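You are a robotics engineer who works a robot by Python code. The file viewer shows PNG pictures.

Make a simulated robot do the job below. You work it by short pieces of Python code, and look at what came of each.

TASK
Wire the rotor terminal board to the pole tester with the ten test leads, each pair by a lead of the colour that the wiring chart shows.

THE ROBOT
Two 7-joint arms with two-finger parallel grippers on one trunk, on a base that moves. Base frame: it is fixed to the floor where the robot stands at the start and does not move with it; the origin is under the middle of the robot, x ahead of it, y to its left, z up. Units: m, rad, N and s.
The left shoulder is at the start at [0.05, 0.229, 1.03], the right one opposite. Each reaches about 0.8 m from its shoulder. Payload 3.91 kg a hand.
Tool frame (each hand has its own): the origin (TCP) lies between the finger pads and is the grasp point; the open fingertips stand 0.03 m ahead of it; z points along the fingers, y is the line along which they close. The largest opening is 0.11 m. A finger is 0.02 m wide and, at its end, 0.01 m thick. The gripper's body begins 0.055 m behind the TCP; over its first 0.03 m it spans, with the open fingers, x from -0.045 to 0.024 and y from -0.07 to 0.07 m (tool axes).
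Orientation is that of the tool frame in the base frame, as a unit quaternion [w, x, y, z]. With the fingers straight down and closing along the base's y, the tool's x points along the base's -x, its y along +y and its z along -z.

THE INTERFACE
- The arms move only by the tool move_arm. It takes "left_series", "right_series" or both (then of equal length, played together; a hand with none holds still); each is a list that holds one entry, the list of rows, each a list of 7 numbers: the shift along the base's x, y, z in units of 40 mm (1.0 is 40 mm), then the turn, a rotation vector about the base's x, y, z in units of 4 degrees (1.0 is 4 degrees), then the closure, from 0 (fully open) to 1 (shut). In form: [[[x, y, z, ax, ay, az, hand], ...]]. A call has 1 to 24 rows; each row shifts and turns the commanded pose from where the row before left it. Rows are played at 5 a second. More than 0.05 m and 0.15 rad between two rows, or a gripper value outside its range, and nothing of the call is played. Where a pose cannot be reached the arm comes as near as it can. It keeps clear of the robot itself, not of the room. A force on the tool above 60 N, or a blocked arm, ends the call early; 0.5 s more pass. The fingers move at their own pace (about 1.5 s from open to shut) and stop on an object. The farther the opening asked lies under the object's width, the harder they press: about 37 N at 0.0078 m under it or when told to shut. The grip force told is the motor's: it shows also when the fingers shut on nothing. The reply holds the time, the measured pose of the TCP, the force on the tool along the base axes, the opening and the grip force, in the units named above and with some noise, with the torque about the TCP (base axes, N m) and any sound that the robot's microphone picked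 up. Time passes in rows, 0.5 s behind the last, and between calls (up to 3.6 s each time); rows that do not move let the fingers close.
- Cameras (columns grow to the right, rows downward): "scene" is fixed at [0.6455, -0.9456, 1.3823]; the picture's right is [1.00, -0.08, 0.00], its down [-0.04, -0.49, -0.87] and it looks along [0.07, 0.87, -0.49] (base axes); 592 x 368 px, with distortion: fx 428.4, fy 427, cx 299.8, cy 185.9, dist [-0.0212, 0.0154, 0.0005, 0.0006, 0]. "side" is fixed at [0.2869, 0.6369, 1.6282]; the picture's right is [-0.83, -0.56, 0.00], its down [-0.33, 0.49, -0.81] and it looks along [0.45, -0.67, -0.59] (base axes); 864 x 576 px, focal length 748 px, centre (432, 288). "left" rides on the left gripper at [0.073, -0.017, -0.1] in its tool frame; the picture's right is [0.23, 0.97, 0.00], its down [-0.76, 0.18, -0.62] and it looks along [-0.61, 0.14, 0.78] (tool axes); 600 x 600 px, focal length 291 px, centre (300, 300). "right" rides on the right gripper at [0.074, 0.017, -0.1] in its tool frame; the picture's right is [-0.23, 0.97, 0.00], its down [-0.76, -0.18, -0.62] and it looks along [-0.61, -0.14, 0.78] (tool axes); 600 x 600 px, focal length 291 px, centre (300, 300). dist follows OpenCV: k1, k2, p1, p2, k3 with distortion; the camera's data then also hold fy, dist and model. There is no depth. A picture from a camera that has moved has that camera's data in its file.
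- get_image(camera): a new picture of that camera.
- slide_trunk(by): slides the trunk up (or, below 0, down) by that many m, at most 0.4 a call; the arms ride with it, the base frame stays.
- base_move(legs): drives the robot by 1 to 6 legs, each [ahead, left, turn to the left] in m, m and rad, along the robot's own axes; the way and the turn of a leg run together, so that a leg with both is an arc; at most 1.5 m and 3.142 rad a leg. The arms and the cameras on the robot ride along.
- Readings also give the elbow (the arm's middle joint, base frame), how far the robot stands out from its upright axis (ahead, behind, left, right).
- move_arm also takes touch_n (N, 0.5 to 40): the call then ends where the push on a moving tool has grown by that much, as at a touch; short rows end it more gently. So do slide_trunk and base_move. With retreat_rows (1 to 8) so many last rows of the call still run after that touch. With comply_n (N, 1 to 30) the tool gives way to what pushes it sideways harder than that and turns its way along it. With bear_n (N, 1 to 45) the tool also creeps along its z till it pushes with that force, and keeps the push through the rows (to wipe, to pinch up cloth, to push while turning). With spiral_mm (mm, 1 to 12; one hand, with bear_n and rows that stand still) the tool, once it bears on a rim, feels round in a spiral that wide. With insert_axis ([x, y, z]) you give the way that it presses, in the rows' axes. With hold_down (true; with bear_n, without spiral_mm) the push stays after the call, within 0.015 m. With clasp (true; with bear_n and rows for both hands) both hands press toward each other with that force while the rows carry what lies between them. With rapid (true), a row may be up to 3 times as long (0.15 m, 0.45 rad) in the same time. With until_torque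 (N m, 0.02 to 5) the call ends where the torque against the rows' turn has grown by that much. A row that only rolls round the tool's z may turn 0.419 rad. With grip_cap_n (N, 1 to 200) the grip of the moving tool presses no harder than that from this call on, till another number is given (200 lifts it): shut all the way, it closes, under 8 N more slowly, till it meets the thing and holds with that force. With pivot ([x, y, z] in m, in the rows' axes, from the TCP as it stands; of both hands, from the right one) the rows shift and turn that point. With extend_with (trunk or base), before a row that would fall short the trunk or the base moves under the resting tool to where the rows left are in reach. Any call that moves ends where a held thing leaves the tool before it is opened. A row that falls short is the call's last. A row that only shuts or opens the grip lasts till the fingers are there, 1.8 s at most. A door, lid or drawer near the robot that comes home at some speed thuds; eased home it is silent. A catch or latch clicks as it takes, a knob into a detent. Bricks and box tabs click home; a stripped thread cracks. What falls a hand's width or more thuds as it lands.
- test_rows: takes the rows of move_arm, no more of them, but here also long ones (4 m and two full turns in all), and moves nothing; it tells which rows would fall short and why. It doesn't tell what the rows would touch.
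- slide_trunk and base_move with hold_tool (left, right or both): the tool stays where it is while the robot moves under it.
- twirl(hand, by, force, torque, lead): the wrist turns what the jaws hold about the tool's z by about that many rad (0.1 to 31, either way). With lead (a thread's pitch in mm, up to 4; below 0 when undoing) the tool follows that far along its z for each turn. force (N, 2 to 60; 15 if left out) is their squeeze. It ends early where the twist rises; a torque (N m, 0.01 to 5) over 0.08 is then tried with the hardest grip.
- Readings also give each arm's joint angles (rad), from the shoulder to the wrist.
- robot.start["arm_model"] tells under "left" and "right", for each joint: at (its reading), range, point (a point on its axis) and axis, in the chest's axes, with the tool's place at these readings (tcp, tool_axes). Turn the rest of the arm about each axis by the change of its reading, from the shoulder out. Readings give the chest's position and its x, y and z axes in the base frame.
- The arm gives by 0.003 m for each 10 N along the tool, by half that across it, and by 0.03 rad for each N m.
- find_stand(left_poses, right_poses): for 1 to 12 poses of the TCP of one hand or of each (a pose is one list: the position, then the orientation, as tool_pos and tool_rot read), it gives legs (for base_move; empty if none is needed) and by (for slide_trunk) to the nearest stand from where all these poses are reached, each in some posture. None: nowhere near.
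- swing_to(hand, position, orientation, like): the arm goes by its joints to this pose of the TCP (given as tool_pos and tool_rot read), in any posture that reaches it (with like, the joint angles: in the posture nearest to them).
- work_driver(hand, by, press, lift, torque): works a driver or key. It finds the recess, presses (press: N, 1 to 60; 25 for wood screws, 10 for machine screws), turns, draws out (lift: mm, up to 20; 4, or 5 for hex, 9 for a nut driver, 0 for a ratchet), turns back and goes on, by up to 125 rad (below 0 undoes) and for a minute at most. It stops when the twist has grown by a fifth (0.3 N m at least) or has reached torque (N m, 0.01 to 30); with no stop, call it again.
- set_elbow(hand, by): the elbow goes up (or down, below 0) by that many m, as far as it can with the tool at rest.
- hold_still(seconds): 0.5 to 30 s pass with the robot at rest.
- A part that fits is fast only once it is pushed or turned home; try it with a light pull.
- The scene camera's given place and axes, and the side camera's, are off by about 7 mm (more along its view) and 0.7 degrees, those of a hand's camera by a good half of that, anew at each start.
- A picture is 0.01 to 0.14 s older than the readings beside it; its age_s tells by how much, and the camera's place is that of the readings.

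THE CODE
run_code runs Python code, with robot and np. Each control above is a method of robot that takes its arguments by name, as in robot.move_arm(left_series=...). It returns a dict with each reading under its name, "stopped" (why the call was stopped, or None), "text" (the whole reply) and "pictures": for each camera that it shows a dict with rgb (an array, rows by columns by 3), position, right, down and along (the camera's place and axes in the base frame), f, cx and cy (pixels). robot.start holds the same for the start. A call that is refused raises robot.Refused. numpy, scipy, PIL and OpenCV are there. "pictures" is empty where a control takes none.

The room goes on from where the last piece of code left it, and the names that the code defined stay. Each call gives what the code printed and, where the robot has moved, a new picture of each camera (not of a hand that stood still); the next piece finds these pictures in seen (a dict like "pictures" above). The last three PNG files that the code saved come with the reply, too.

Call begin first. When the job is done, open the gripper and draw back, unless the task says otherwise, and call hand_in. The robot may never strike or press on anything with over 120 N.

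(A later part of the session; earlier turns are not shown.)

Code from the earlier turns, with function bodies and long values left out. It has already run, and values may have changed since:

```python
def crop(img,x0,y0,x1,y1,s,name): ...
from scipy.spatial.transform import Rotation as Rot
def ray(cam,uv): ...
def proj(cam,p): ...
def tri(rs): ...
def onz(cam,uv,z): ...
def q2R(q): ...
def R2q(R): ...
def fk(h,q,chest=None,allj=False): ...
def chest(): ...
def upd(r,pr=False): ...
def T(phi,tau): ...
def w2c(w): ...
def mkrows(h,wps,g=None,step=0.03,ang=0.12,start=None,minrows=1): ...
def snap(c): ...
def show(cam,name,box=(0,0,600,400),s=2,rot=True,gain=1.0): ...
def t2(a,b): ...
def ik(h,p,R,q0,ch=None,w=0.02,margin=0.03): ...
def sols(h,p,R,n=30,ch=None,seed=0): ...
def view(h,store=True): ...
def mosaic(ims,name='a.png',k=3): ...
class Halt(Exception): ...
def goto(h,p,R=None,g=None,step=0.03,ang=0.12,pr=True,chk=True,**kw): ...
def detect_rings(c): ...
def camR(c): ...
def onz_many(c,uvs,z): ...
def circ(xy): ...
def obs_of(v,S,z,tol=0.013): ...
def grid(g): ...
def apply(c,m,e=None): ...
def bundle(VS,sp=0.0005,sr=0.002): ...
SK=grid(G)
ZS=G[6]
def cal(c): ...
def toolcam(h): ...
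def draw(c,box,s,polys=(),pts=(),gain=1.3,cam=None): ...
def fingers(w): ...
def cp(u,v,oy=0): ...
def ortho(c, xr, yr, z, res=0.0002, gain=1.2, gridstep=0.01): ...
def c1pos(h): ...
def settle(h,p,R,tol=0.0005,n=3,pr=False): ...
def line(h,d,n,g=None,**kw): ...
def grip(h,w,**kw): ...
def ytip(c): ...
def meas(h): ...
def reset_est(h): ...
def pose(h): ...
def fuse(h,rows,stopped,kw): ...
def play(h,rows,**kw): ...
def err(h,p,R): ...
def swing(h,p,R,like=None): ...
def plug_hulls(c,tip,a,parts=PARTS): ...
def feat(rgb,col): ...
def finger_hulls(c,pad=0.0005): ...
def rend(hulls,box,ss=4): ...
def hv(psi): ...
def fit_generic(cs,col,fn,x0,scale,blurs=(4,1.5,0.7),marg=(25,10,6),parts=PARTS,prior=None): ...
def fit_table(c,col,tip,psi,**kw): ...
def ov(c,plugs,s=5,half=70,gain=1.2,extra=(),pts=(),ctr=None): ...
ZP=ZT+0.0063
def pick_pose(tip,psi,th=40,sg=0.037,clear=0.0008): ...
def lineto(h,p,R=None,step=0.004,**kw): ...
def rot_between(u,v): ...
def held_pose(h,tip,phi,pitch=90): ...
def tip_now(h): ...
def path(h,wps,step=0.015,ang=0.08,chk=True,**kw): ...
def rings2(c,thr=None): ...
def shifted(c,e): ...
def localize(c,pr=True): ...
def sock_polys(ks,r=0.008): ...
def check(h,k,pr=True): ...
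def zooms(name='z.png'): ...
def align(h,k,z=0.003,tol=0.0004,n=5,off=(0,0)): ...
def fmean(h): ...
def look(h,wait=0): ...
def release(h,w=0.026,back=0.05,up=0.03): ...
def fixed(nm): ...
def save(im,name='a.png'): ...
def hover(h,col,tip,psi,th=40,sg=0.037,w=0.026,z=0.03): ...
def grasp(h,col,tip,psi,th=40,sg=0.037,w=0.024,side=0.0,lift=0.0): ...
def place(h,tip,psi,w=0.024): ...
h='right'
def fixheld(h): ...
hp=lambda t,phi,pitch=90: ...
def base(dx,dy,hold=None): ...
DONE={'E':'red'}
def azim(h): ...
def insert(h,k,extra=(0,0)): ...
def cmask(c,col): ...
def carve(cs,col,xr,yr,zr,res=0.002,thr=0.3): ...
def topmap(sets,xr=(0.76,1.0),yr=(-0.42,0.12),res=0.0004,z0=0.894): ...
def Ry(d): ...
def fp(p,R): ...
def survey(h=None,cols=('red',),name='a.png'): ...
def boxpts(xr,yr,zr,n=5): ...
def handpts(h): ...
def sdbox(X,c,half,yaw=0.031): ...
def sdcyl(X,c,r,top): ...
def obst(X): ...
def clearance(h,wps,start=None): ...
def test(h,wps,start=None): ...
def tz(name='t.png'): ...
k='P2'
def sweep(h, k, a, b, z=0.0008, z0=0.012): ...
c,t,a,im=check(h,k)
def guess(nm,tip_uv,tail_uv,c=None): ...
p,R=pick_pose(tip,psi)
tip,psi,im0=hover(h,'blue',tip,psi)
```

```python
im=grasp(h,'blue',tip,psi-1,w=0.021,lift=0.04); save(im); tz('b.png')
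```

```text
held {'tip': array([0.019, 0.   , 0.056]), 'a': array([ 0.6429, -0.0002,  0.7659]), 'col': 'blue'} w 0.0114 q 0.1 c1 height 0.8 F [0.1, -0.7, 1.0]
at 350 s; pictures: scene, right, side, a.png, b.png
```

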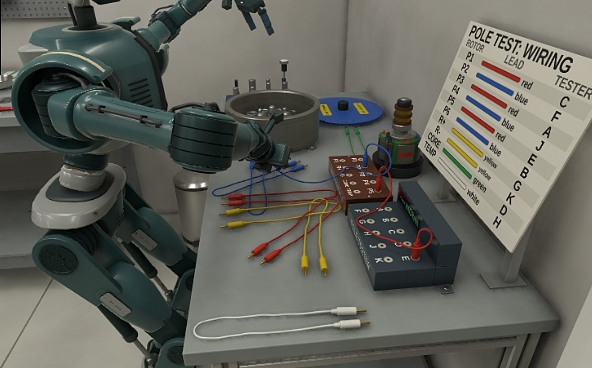

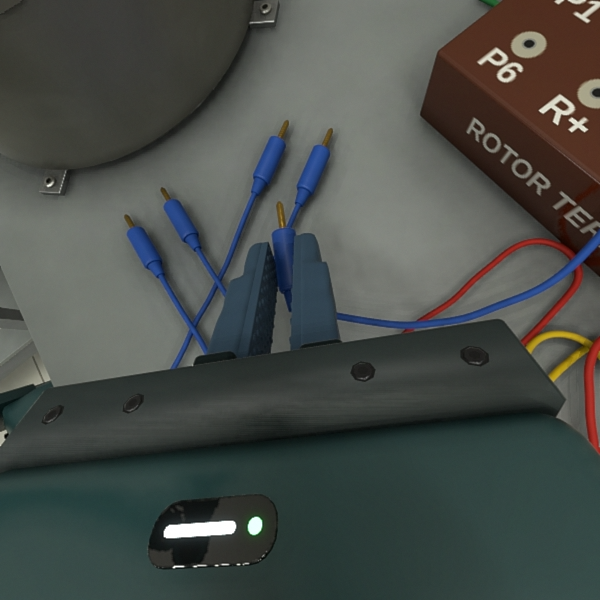

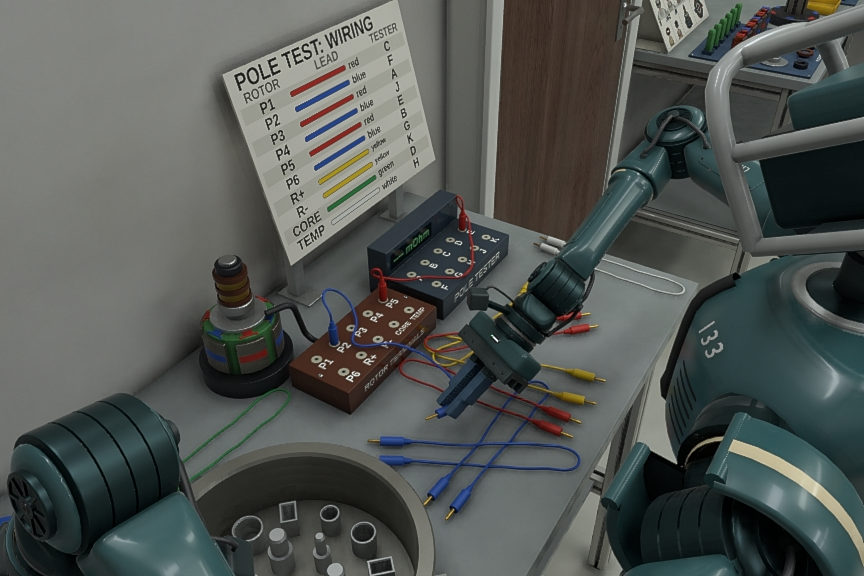

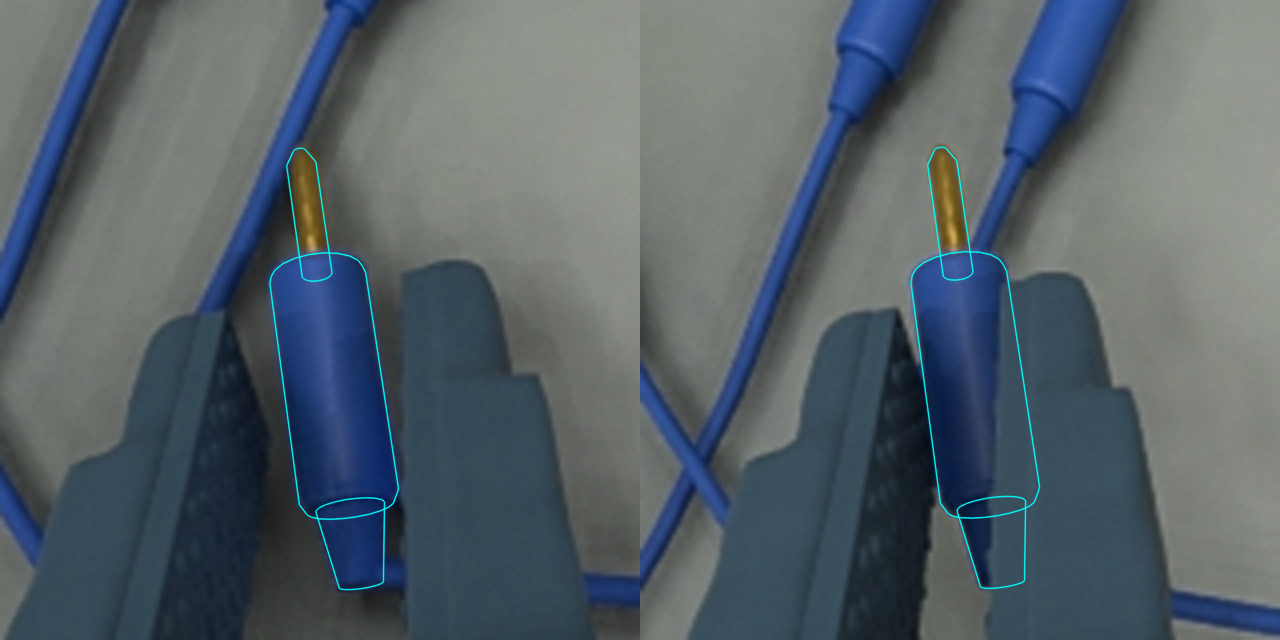

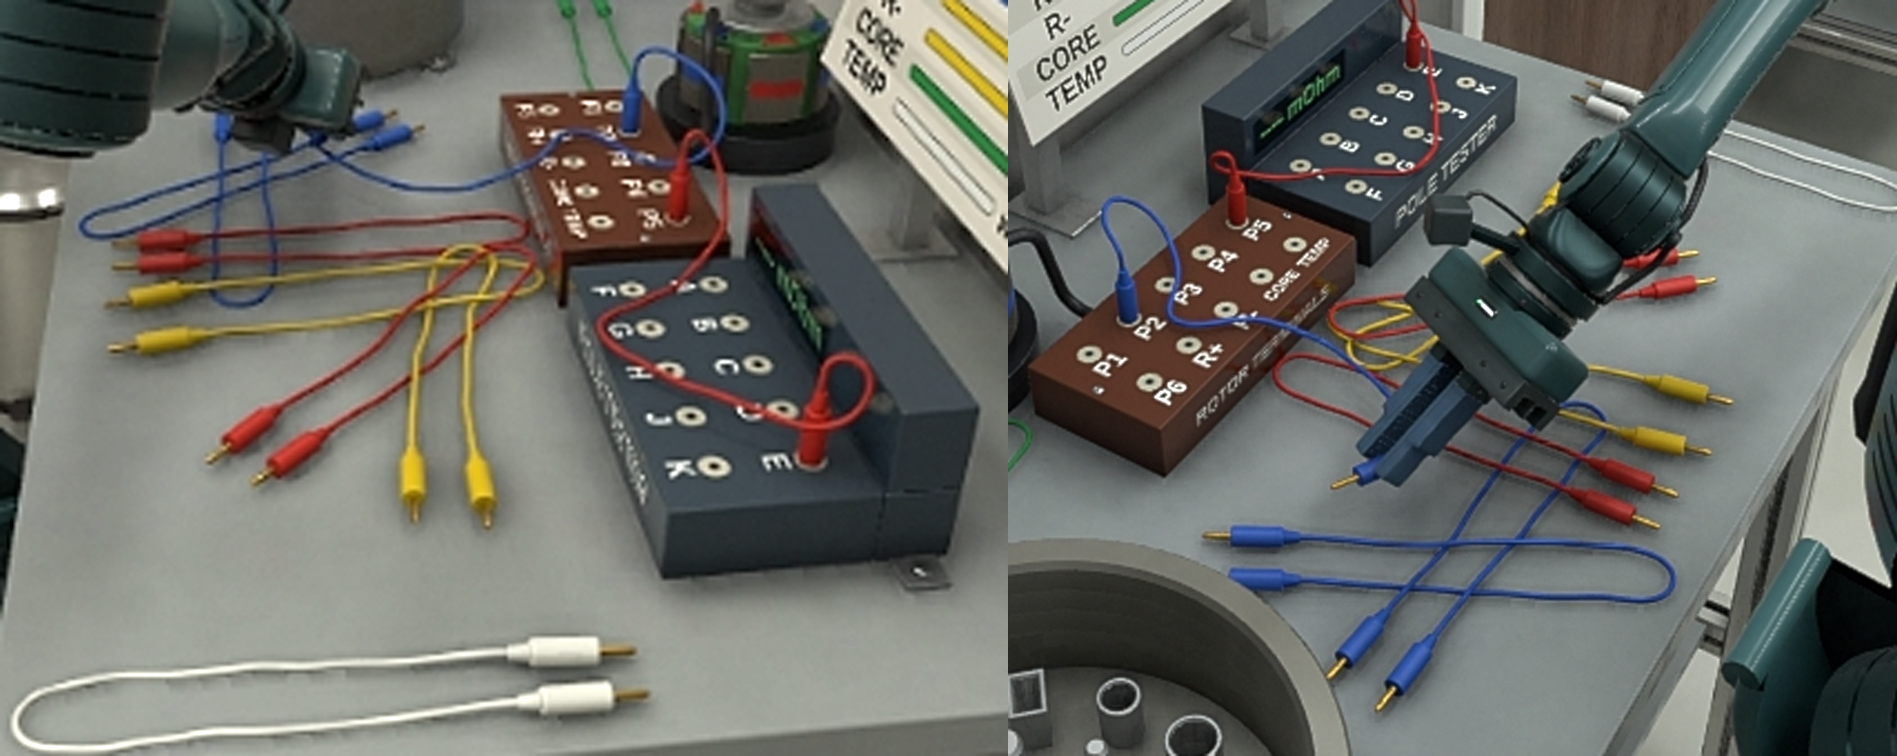

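```python
fixheld(h); k='F'
W=[hp([0.74,0.02,1.02],-90,30),hp([0.80,-0.04,1.12],-45,65),hp([0.88,-0.08,1.16],-10),hp([0.92,-0.14,1.10],0),hp([0.915,-0.17,1.0],0)]
path(h,W,step=0.012); zooms('a.png')
path(h,[hp([0.86,-0.19,0.95],0),hp(SK[k]+[0,0,0.012],0)],step=0.01)
c,t,a,im=check(h,k); zooms('b.png'); save(im,'c.png')
```

```text
right at [ 0.8916 -0.1704  1.0554] q [2.04, 0.562, -2.136, 1.482, -1.747, 0.881, -2.103] F [-0.5, 0.3, -0.6] w 0.0114
right at [ 0.8266 -0.1905  0.9609] q [1.934, 0.733, -2.196, 1.803, -2.138, 0.853, -1.77] F [0.5, 0.0, -0.9] w 0.0114
loc ['P3', 'P4', 'CORE', 'TEMP', 'A', 'B', 'C', 'F', 'G', 'H', 'J'] d mm [-0.1 -0.1 -0.1] deg [0.14 0.   0.13] rms px 0.07
tip-socket mm [ 0.3 -0.5 11.8] axis [ 0.001  0.003 -1.   ] F [0.5, 0.0, -0.9] w 0.0114
at 366 s; pictures: scene, right, side, a.png, b.png, c.png
```

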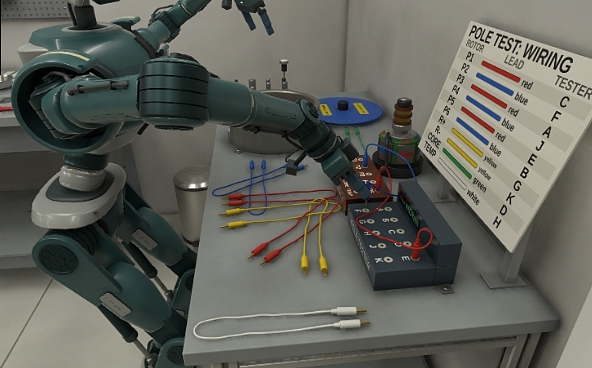

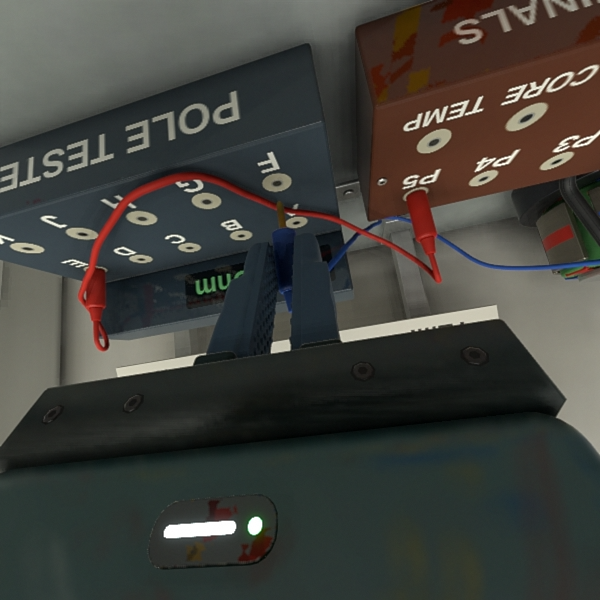

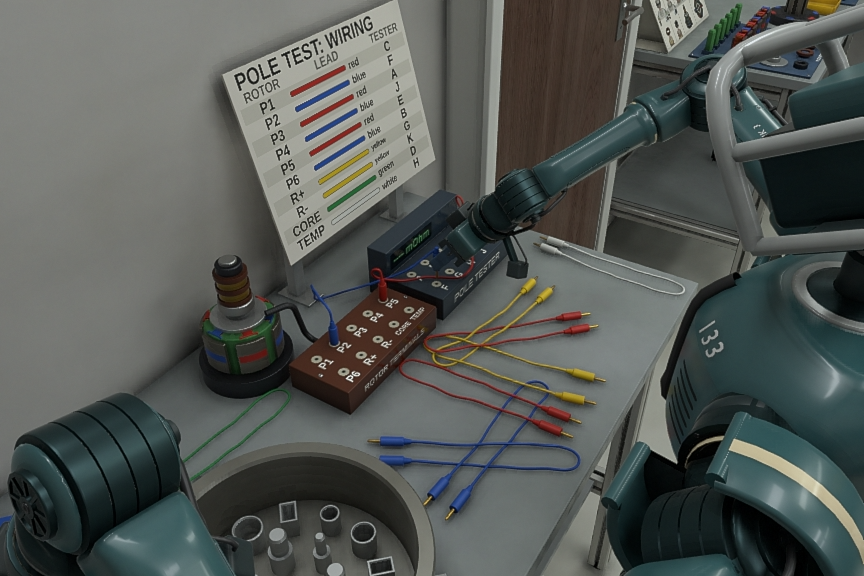

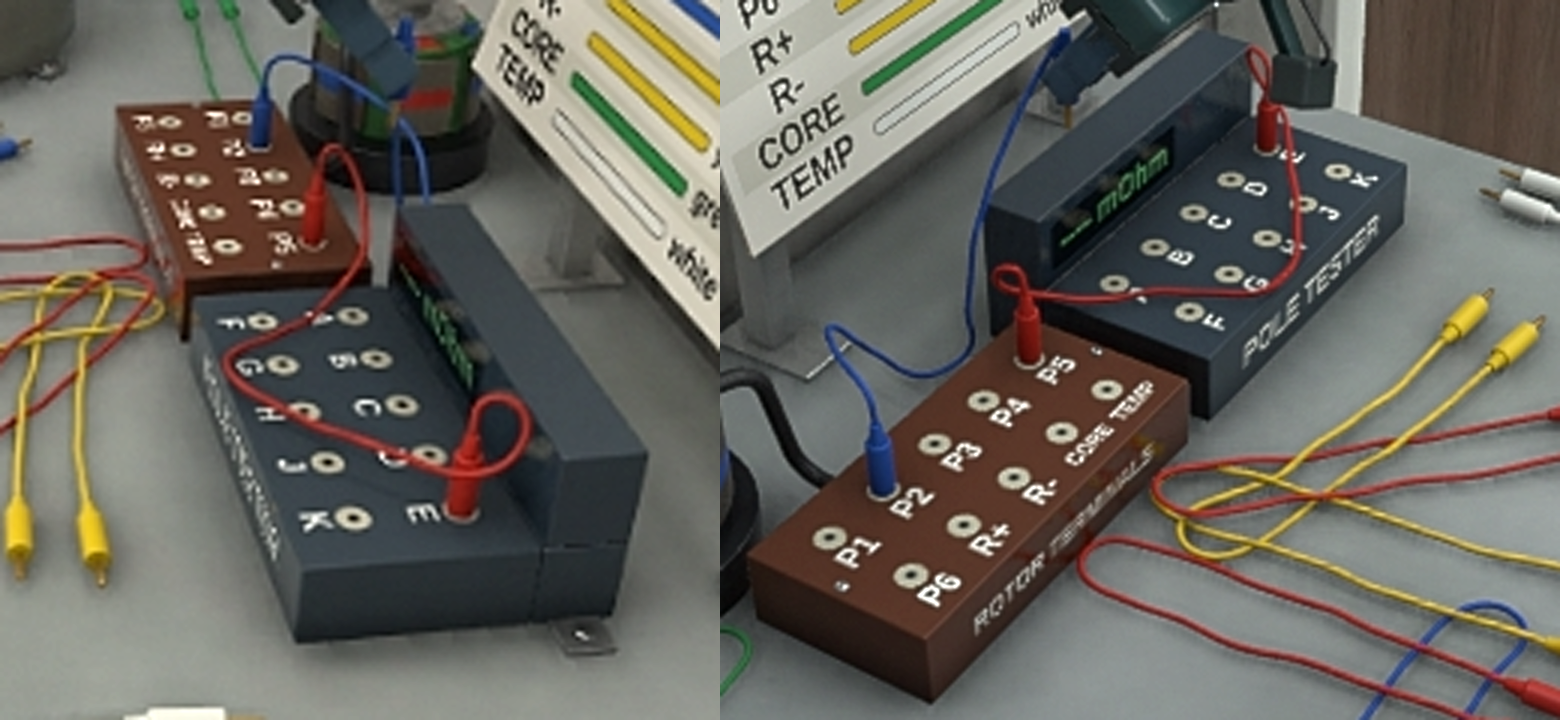

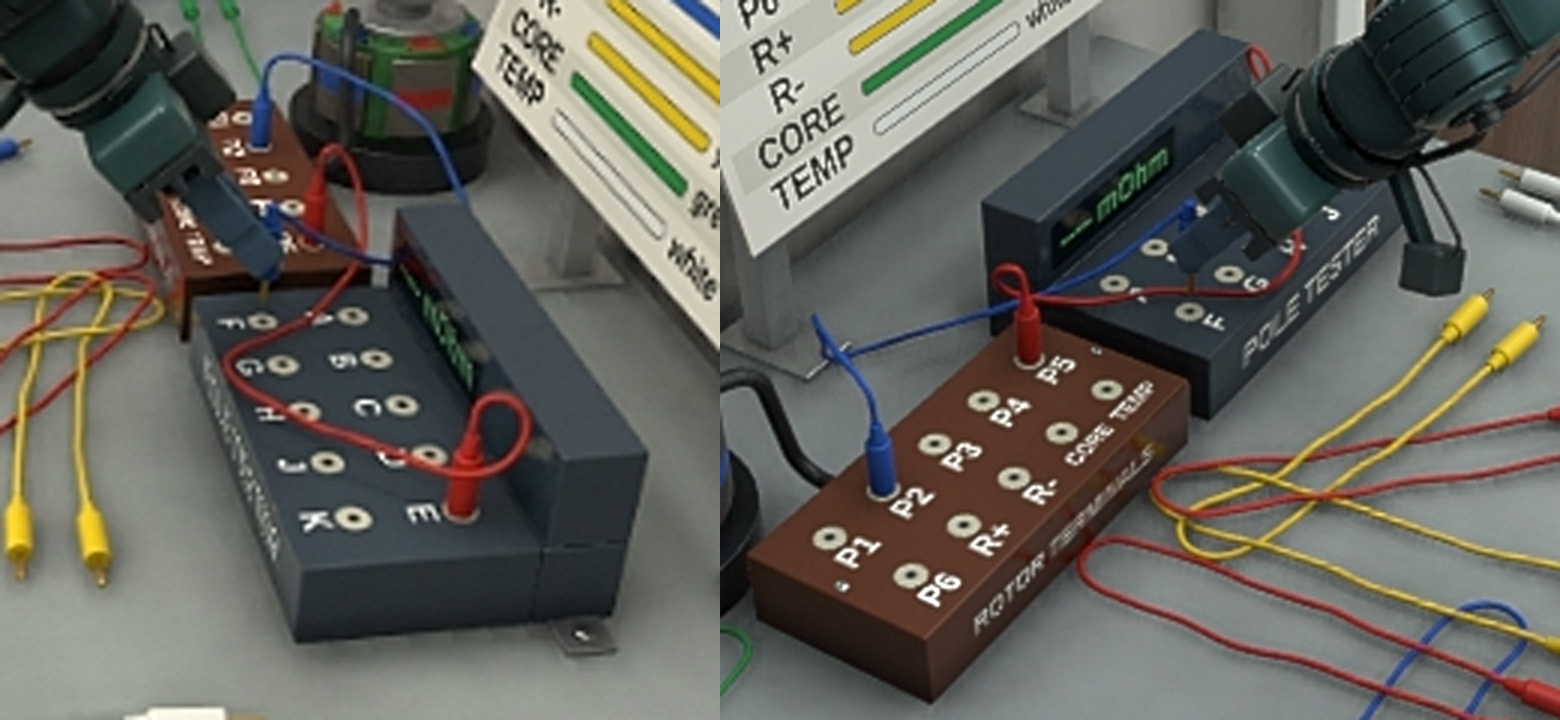

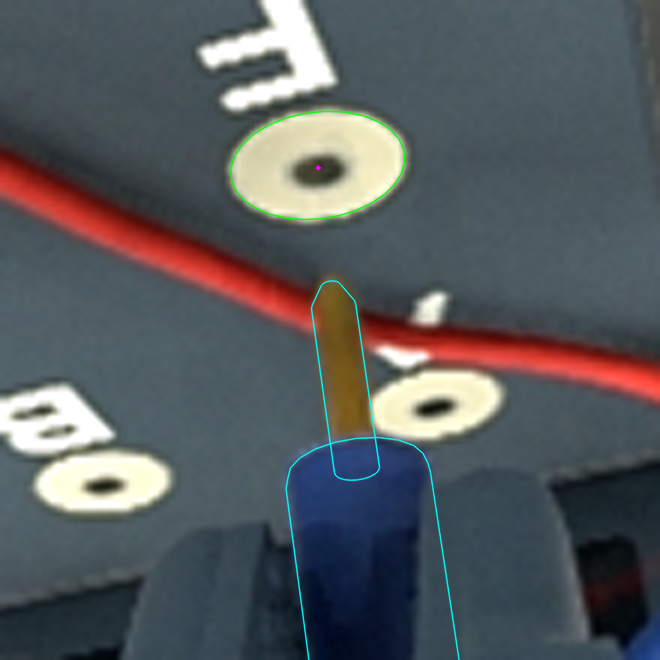

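```python
insert(h,k); release(h); zooms('a.png')
```

```text
tip-target [-0.7 -0.2  8.8]
  tip-target [ 0.3 -1.2 -1. ]
  tip-target [-0.5  0.9  0.1]
  tip-target [0.5 0.2 0.5]
  entry [ 0.9 -0.3 -3.9] [-0.2, 0.4, 0.8]
   >> heard: snap
  end [  1.   -0.2 -18.2] along/lat 1.0 -0.2 F [-4.6 -1.9 14.6] snap True steps 11
unloaded [-1.1, -1.4, 2.2]
at 382 s; pictures: scene, right, side, i.png, a.png
```

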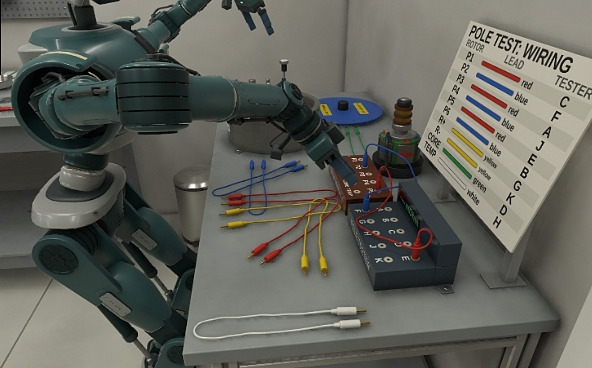

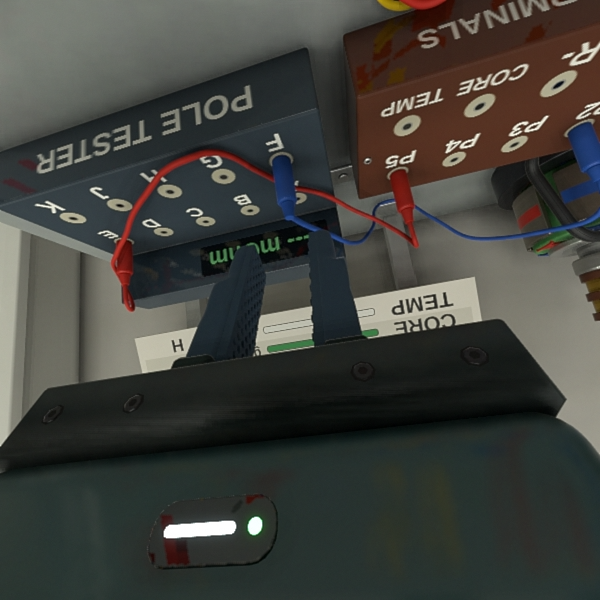

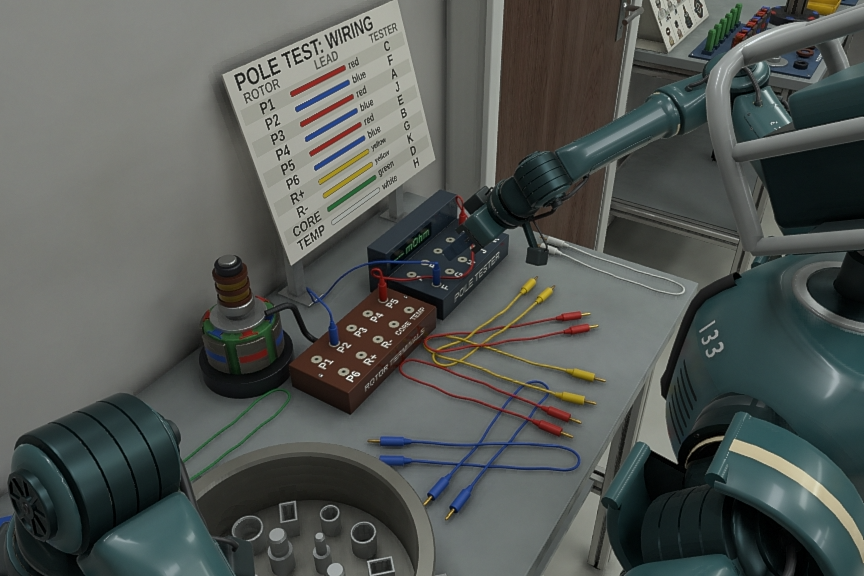

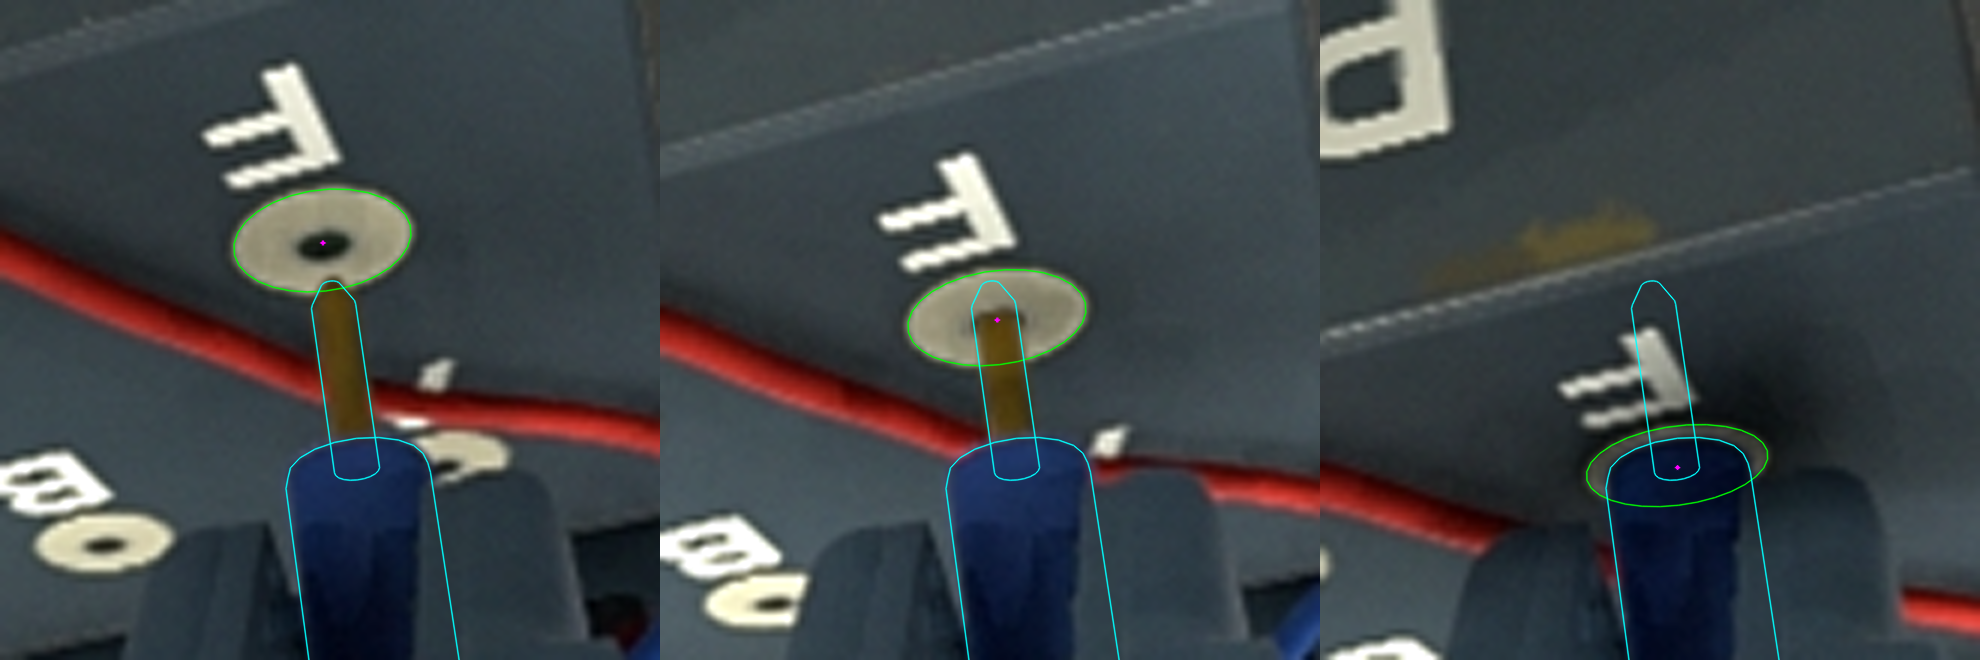

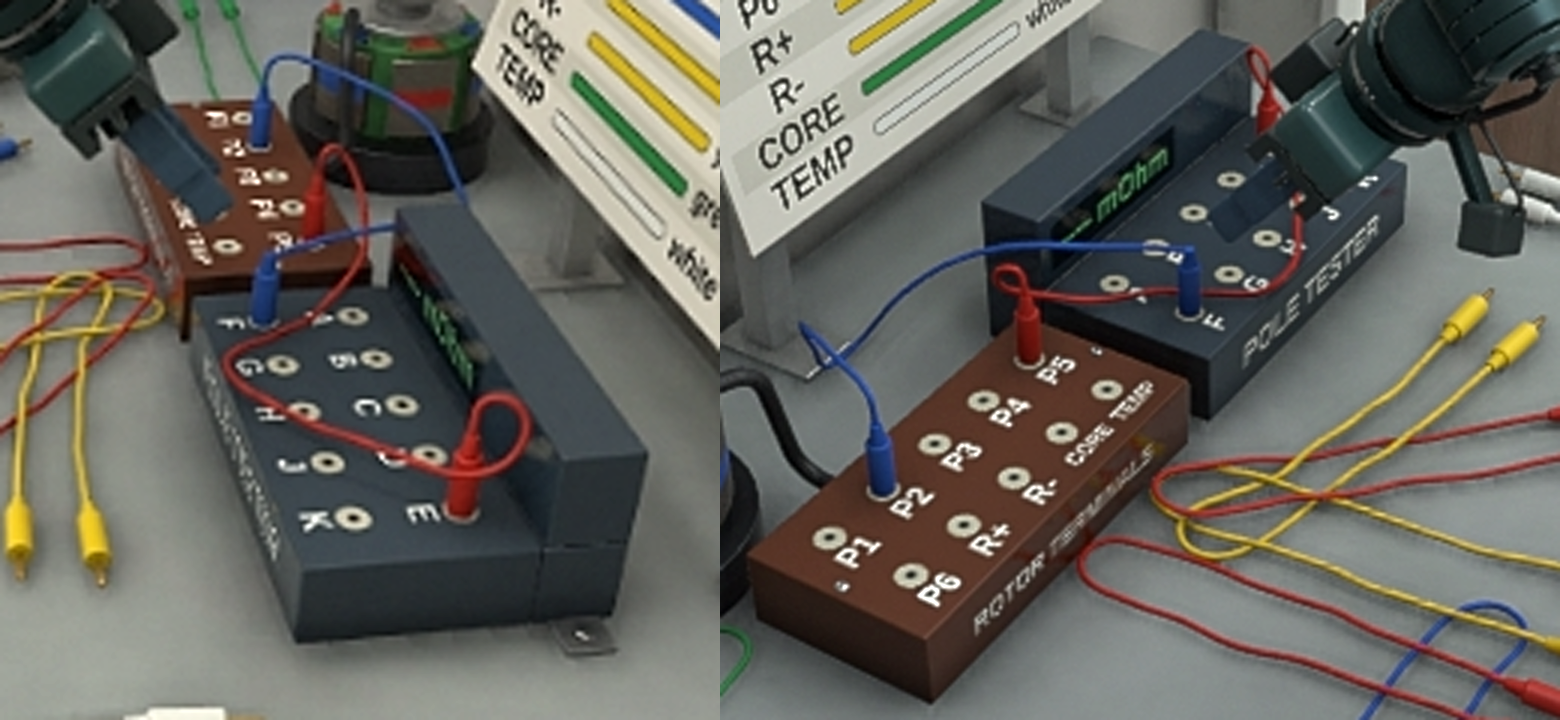

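```python
def fingerpts(w):
    o=[]
    for sg in(1,-1):
        for z in np.arange(-0.055,0.031,0.005):
            t=0.010 if z>0.012 else 0.015
            o+=[[x,sg*(w/2+y),z] for x in(-0.01,0,0.01) for y in(0,t/2,t)]
    return np.array(o)
def fclear(h,wps,w=0.012,start=None):
    p,R=start or pose(h); HP=fingerpts(w); best=(9,None,None)
    for j,(p1,R1) in enumerate(wps):
        p1=np.array(p1,float); rv=Rot.from_matrix(R1@R.T).as_rotvec(); n=int(max(1,np.linalg.norm(p1-p)/0.006,np.linalg.norm(rv)/0.1))
        for s in np.arange(1,n+1)/n:
            X=HP@(Rot.from_rotvec(rv*s).as_matrix()@R).T+p+s*(p1-p)
            o={kk:np.minimum(sdcyl(X,SK[kk],0.0065,ZS+0.032),sdcyl(X,SK[kk],0.004,ZS+0.043)) for kk in DONE}; o['ridge']=obst(X)['ridge']
            for nm,d in o.items():
                if d.min()<best[0]: best=(round(float(d.min()),4),nm,j)
        p,R=p1,R1
    return best
def seatclear(h,k,phi):
    W=[held_pose(h,SK[k]+[0,0,-0.018],phi)]; st=held_pose(h,SK[k]+[0,0,0.02],phi)
    return fclear(h,W,0.026,st),clearance(h,W,st)
path(h,[([0.70,-0.14,1.03],T(0,0))],step=0.03,ang=0.12)
tip,psi=(0.523,-0.043),183
p,R=pick_pose(tip,psi); path(h,[(p+[0,0,0.07],R)],step=0.03,ang=0.12)
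tip,psi,im0=hover(h,'red',tip,psi)
im=grasp(h,'red',tip,psi,lift=0.04); fixheld(h); save(np.hstack([im0,im]))
k='P3'; print(seatclear(h,k,-15))
path(h,[hp([0.60,-0.04,0.95],0,25),hp([0.72,-0.04,0.98],-10,70),hp([0.82,-0.045,0.98],-20),hp(SK[k]+[0,-0.02,0.05],-20),hp(SK[k]+[0,0,0.012],-15)],step=0.012)
c,t,a,im=check(h,k); tz('b.png'); save(im,'c.png')
```

```text
right at [ 0.7003 -0.1389  1.0299] q [2.035, 0.658, -1.953, 1.777, -1.23, 1.419, -2.115] F [-0.2, 0.4, -1.1] w 0.0253
right at [ 0.5763 -0.0405  0.9484] q [1.684, 0.314, -1.969, 1.541, -0.675, 1.66, -2.128] F [-0.5, 0.6, 0.5] w 0.0253
plug [ 0.5229 -0.0438  0.8558] 184.1 q 0.028
held {'tip': array([0.0179, 0.0006, 0.0549]), 'a': array([0.6424, 0.0172, 0.7661]), 'col': 'red'} w 0.0117 q 0.009 c1 height 0.9 F [0.5, 1.0, 0.7]
((0.0065, 'P2', 0), (0.0515, 'plugP2', 0))
right at [ 0.8718 -0.0166  0.9583] q [1.869, 0.049, -2.218, 1.299, -1.866, 1.021, -1.447] F [0.3, 1.0, -0.6] w 0.0116
loc ['P1', 'P3', 'P4', 'Rp', 'Rm', 'TEMP', 'B'] d mm [ 0.4  0.2 -0.7] deg [-0.09 -0.08  0.1 ] rms px 0.08
tip-socket mm [ 0.7  0.3 10.2] axis [ 0.002 -0.    -1.   ] F [0.3, 1.0, -0.6] w 0.0116
at 403 s; pictures: scene, right, side, a.png, b.png, c.png
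```

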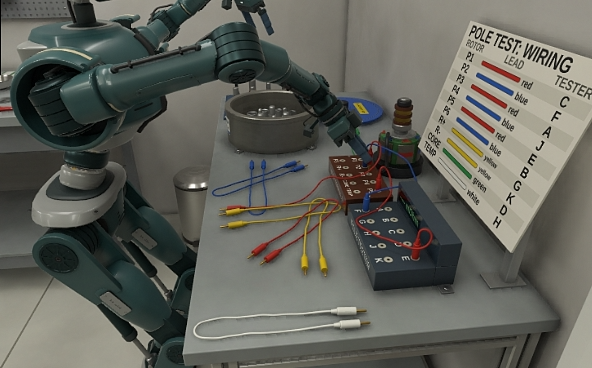

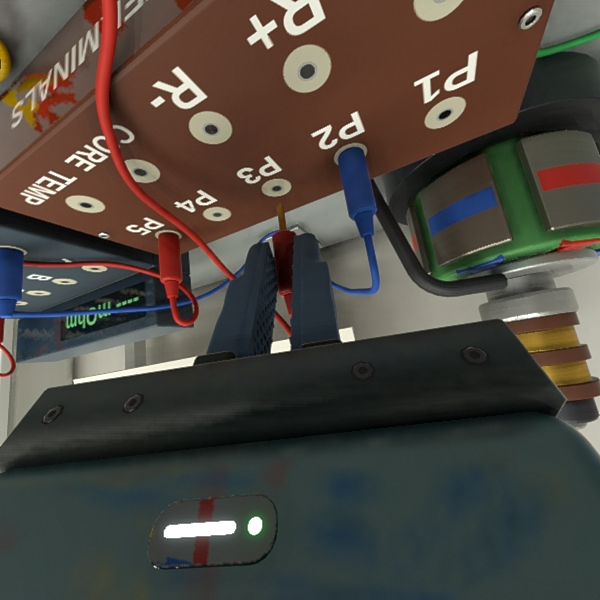

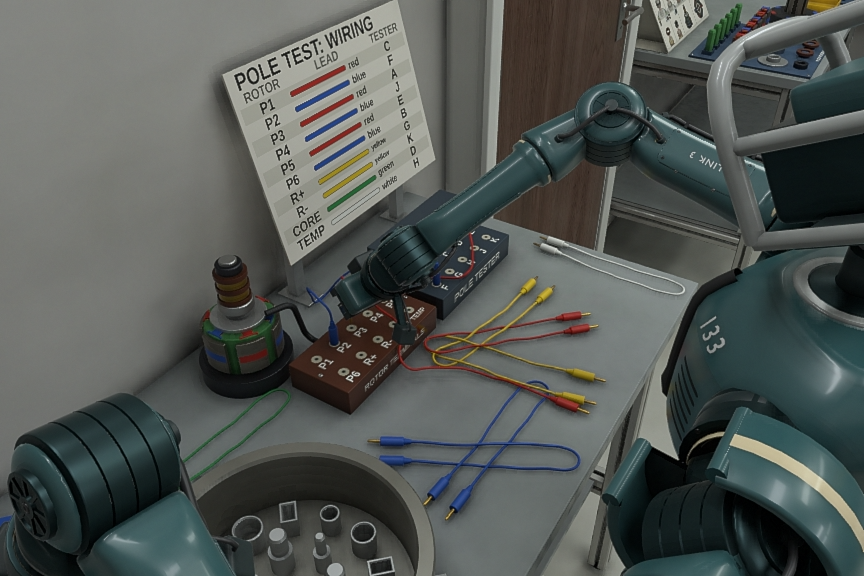

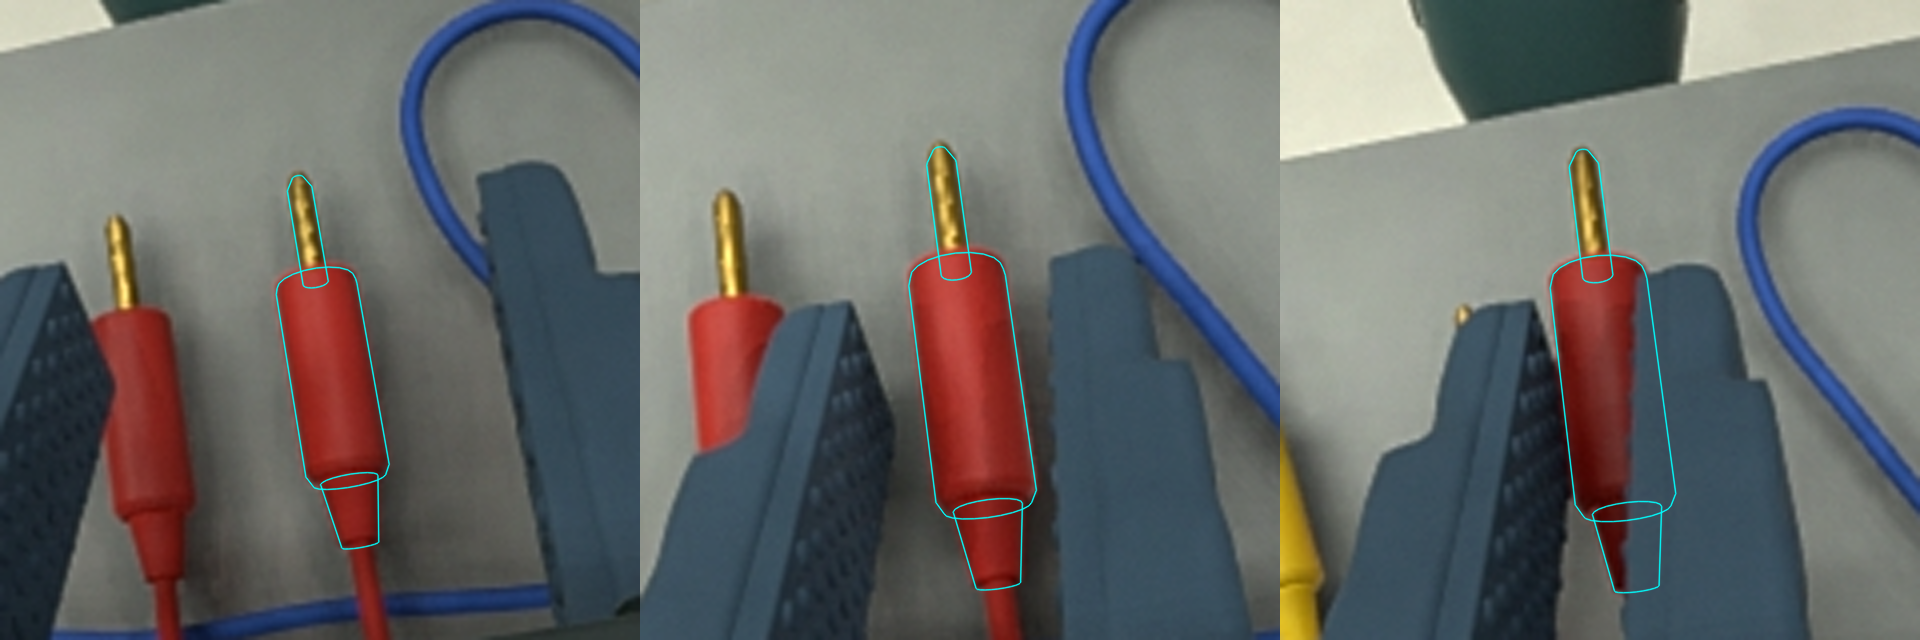

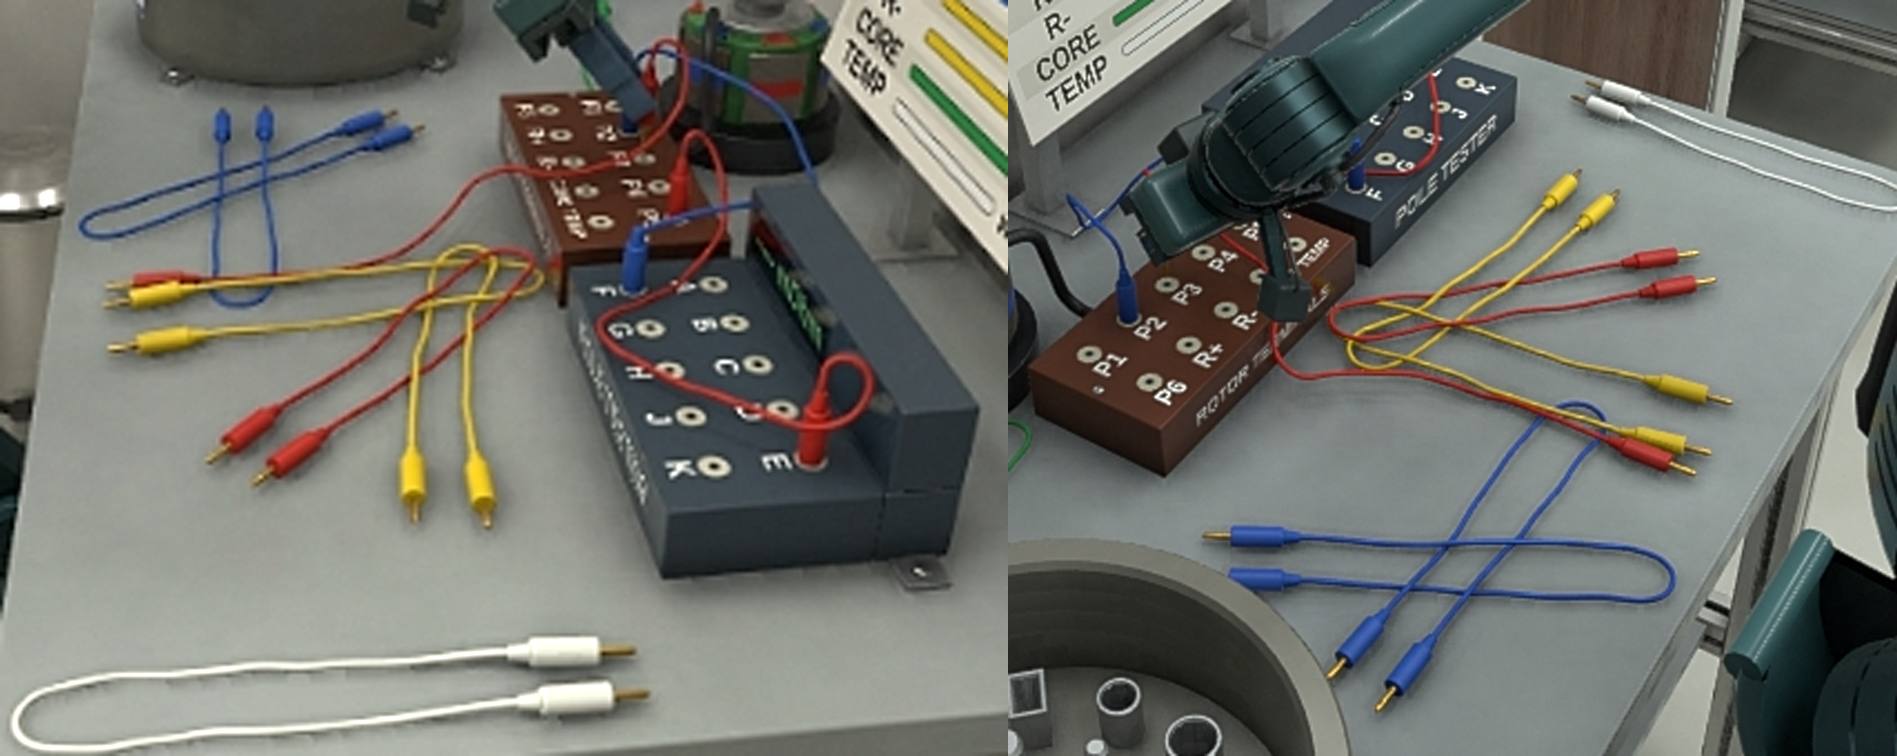

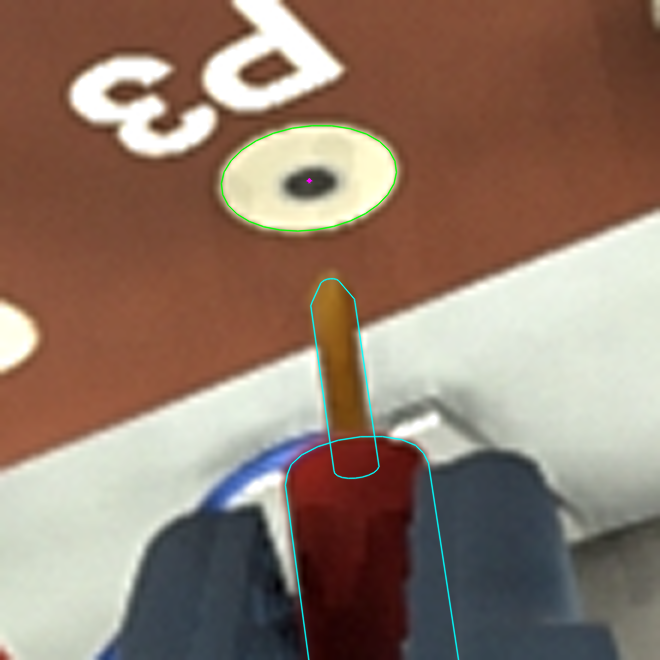

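```python
insert(h,k); release(h)
path(h,[([0.72,-0.08,1.03],T(0,0)),([0.60,-0.11,0.95],T(0,-45))],step=0.03,ang=0.12); grip(h,0.09)
c=look(h,0.5); save(ortho(c,(0.48,0.66),(-0.2,-0.02),ZP,0.0002,gridstep=0.02),'a.png'); tz('b.png')
```

```text
tip-target [-0.2  0.8  7.2]
  tip-target [-0.2 -0.1  0.6]
  entry [ 1.3 -0.5 -4.7] [0.7, 0.8, 1.1]
   >> heard: snap
  end [  1.5  -0.5 -18.2] along/lat 1.5 -0.1 F [-1.8  0.  17. ] snap True steps 12
unloaded [-0.6, 2.9, 2.7]
right at [ 0.5974 -0.1103  0.9507] q [1.695, 0.522, -1.976, 1.606, -0.803, 1.667, -2.183] F [0.5, 0.0, -0.3] w 0.0256
at 424 s; pictures: scene, right, side, i.png, a.png, b.png
```

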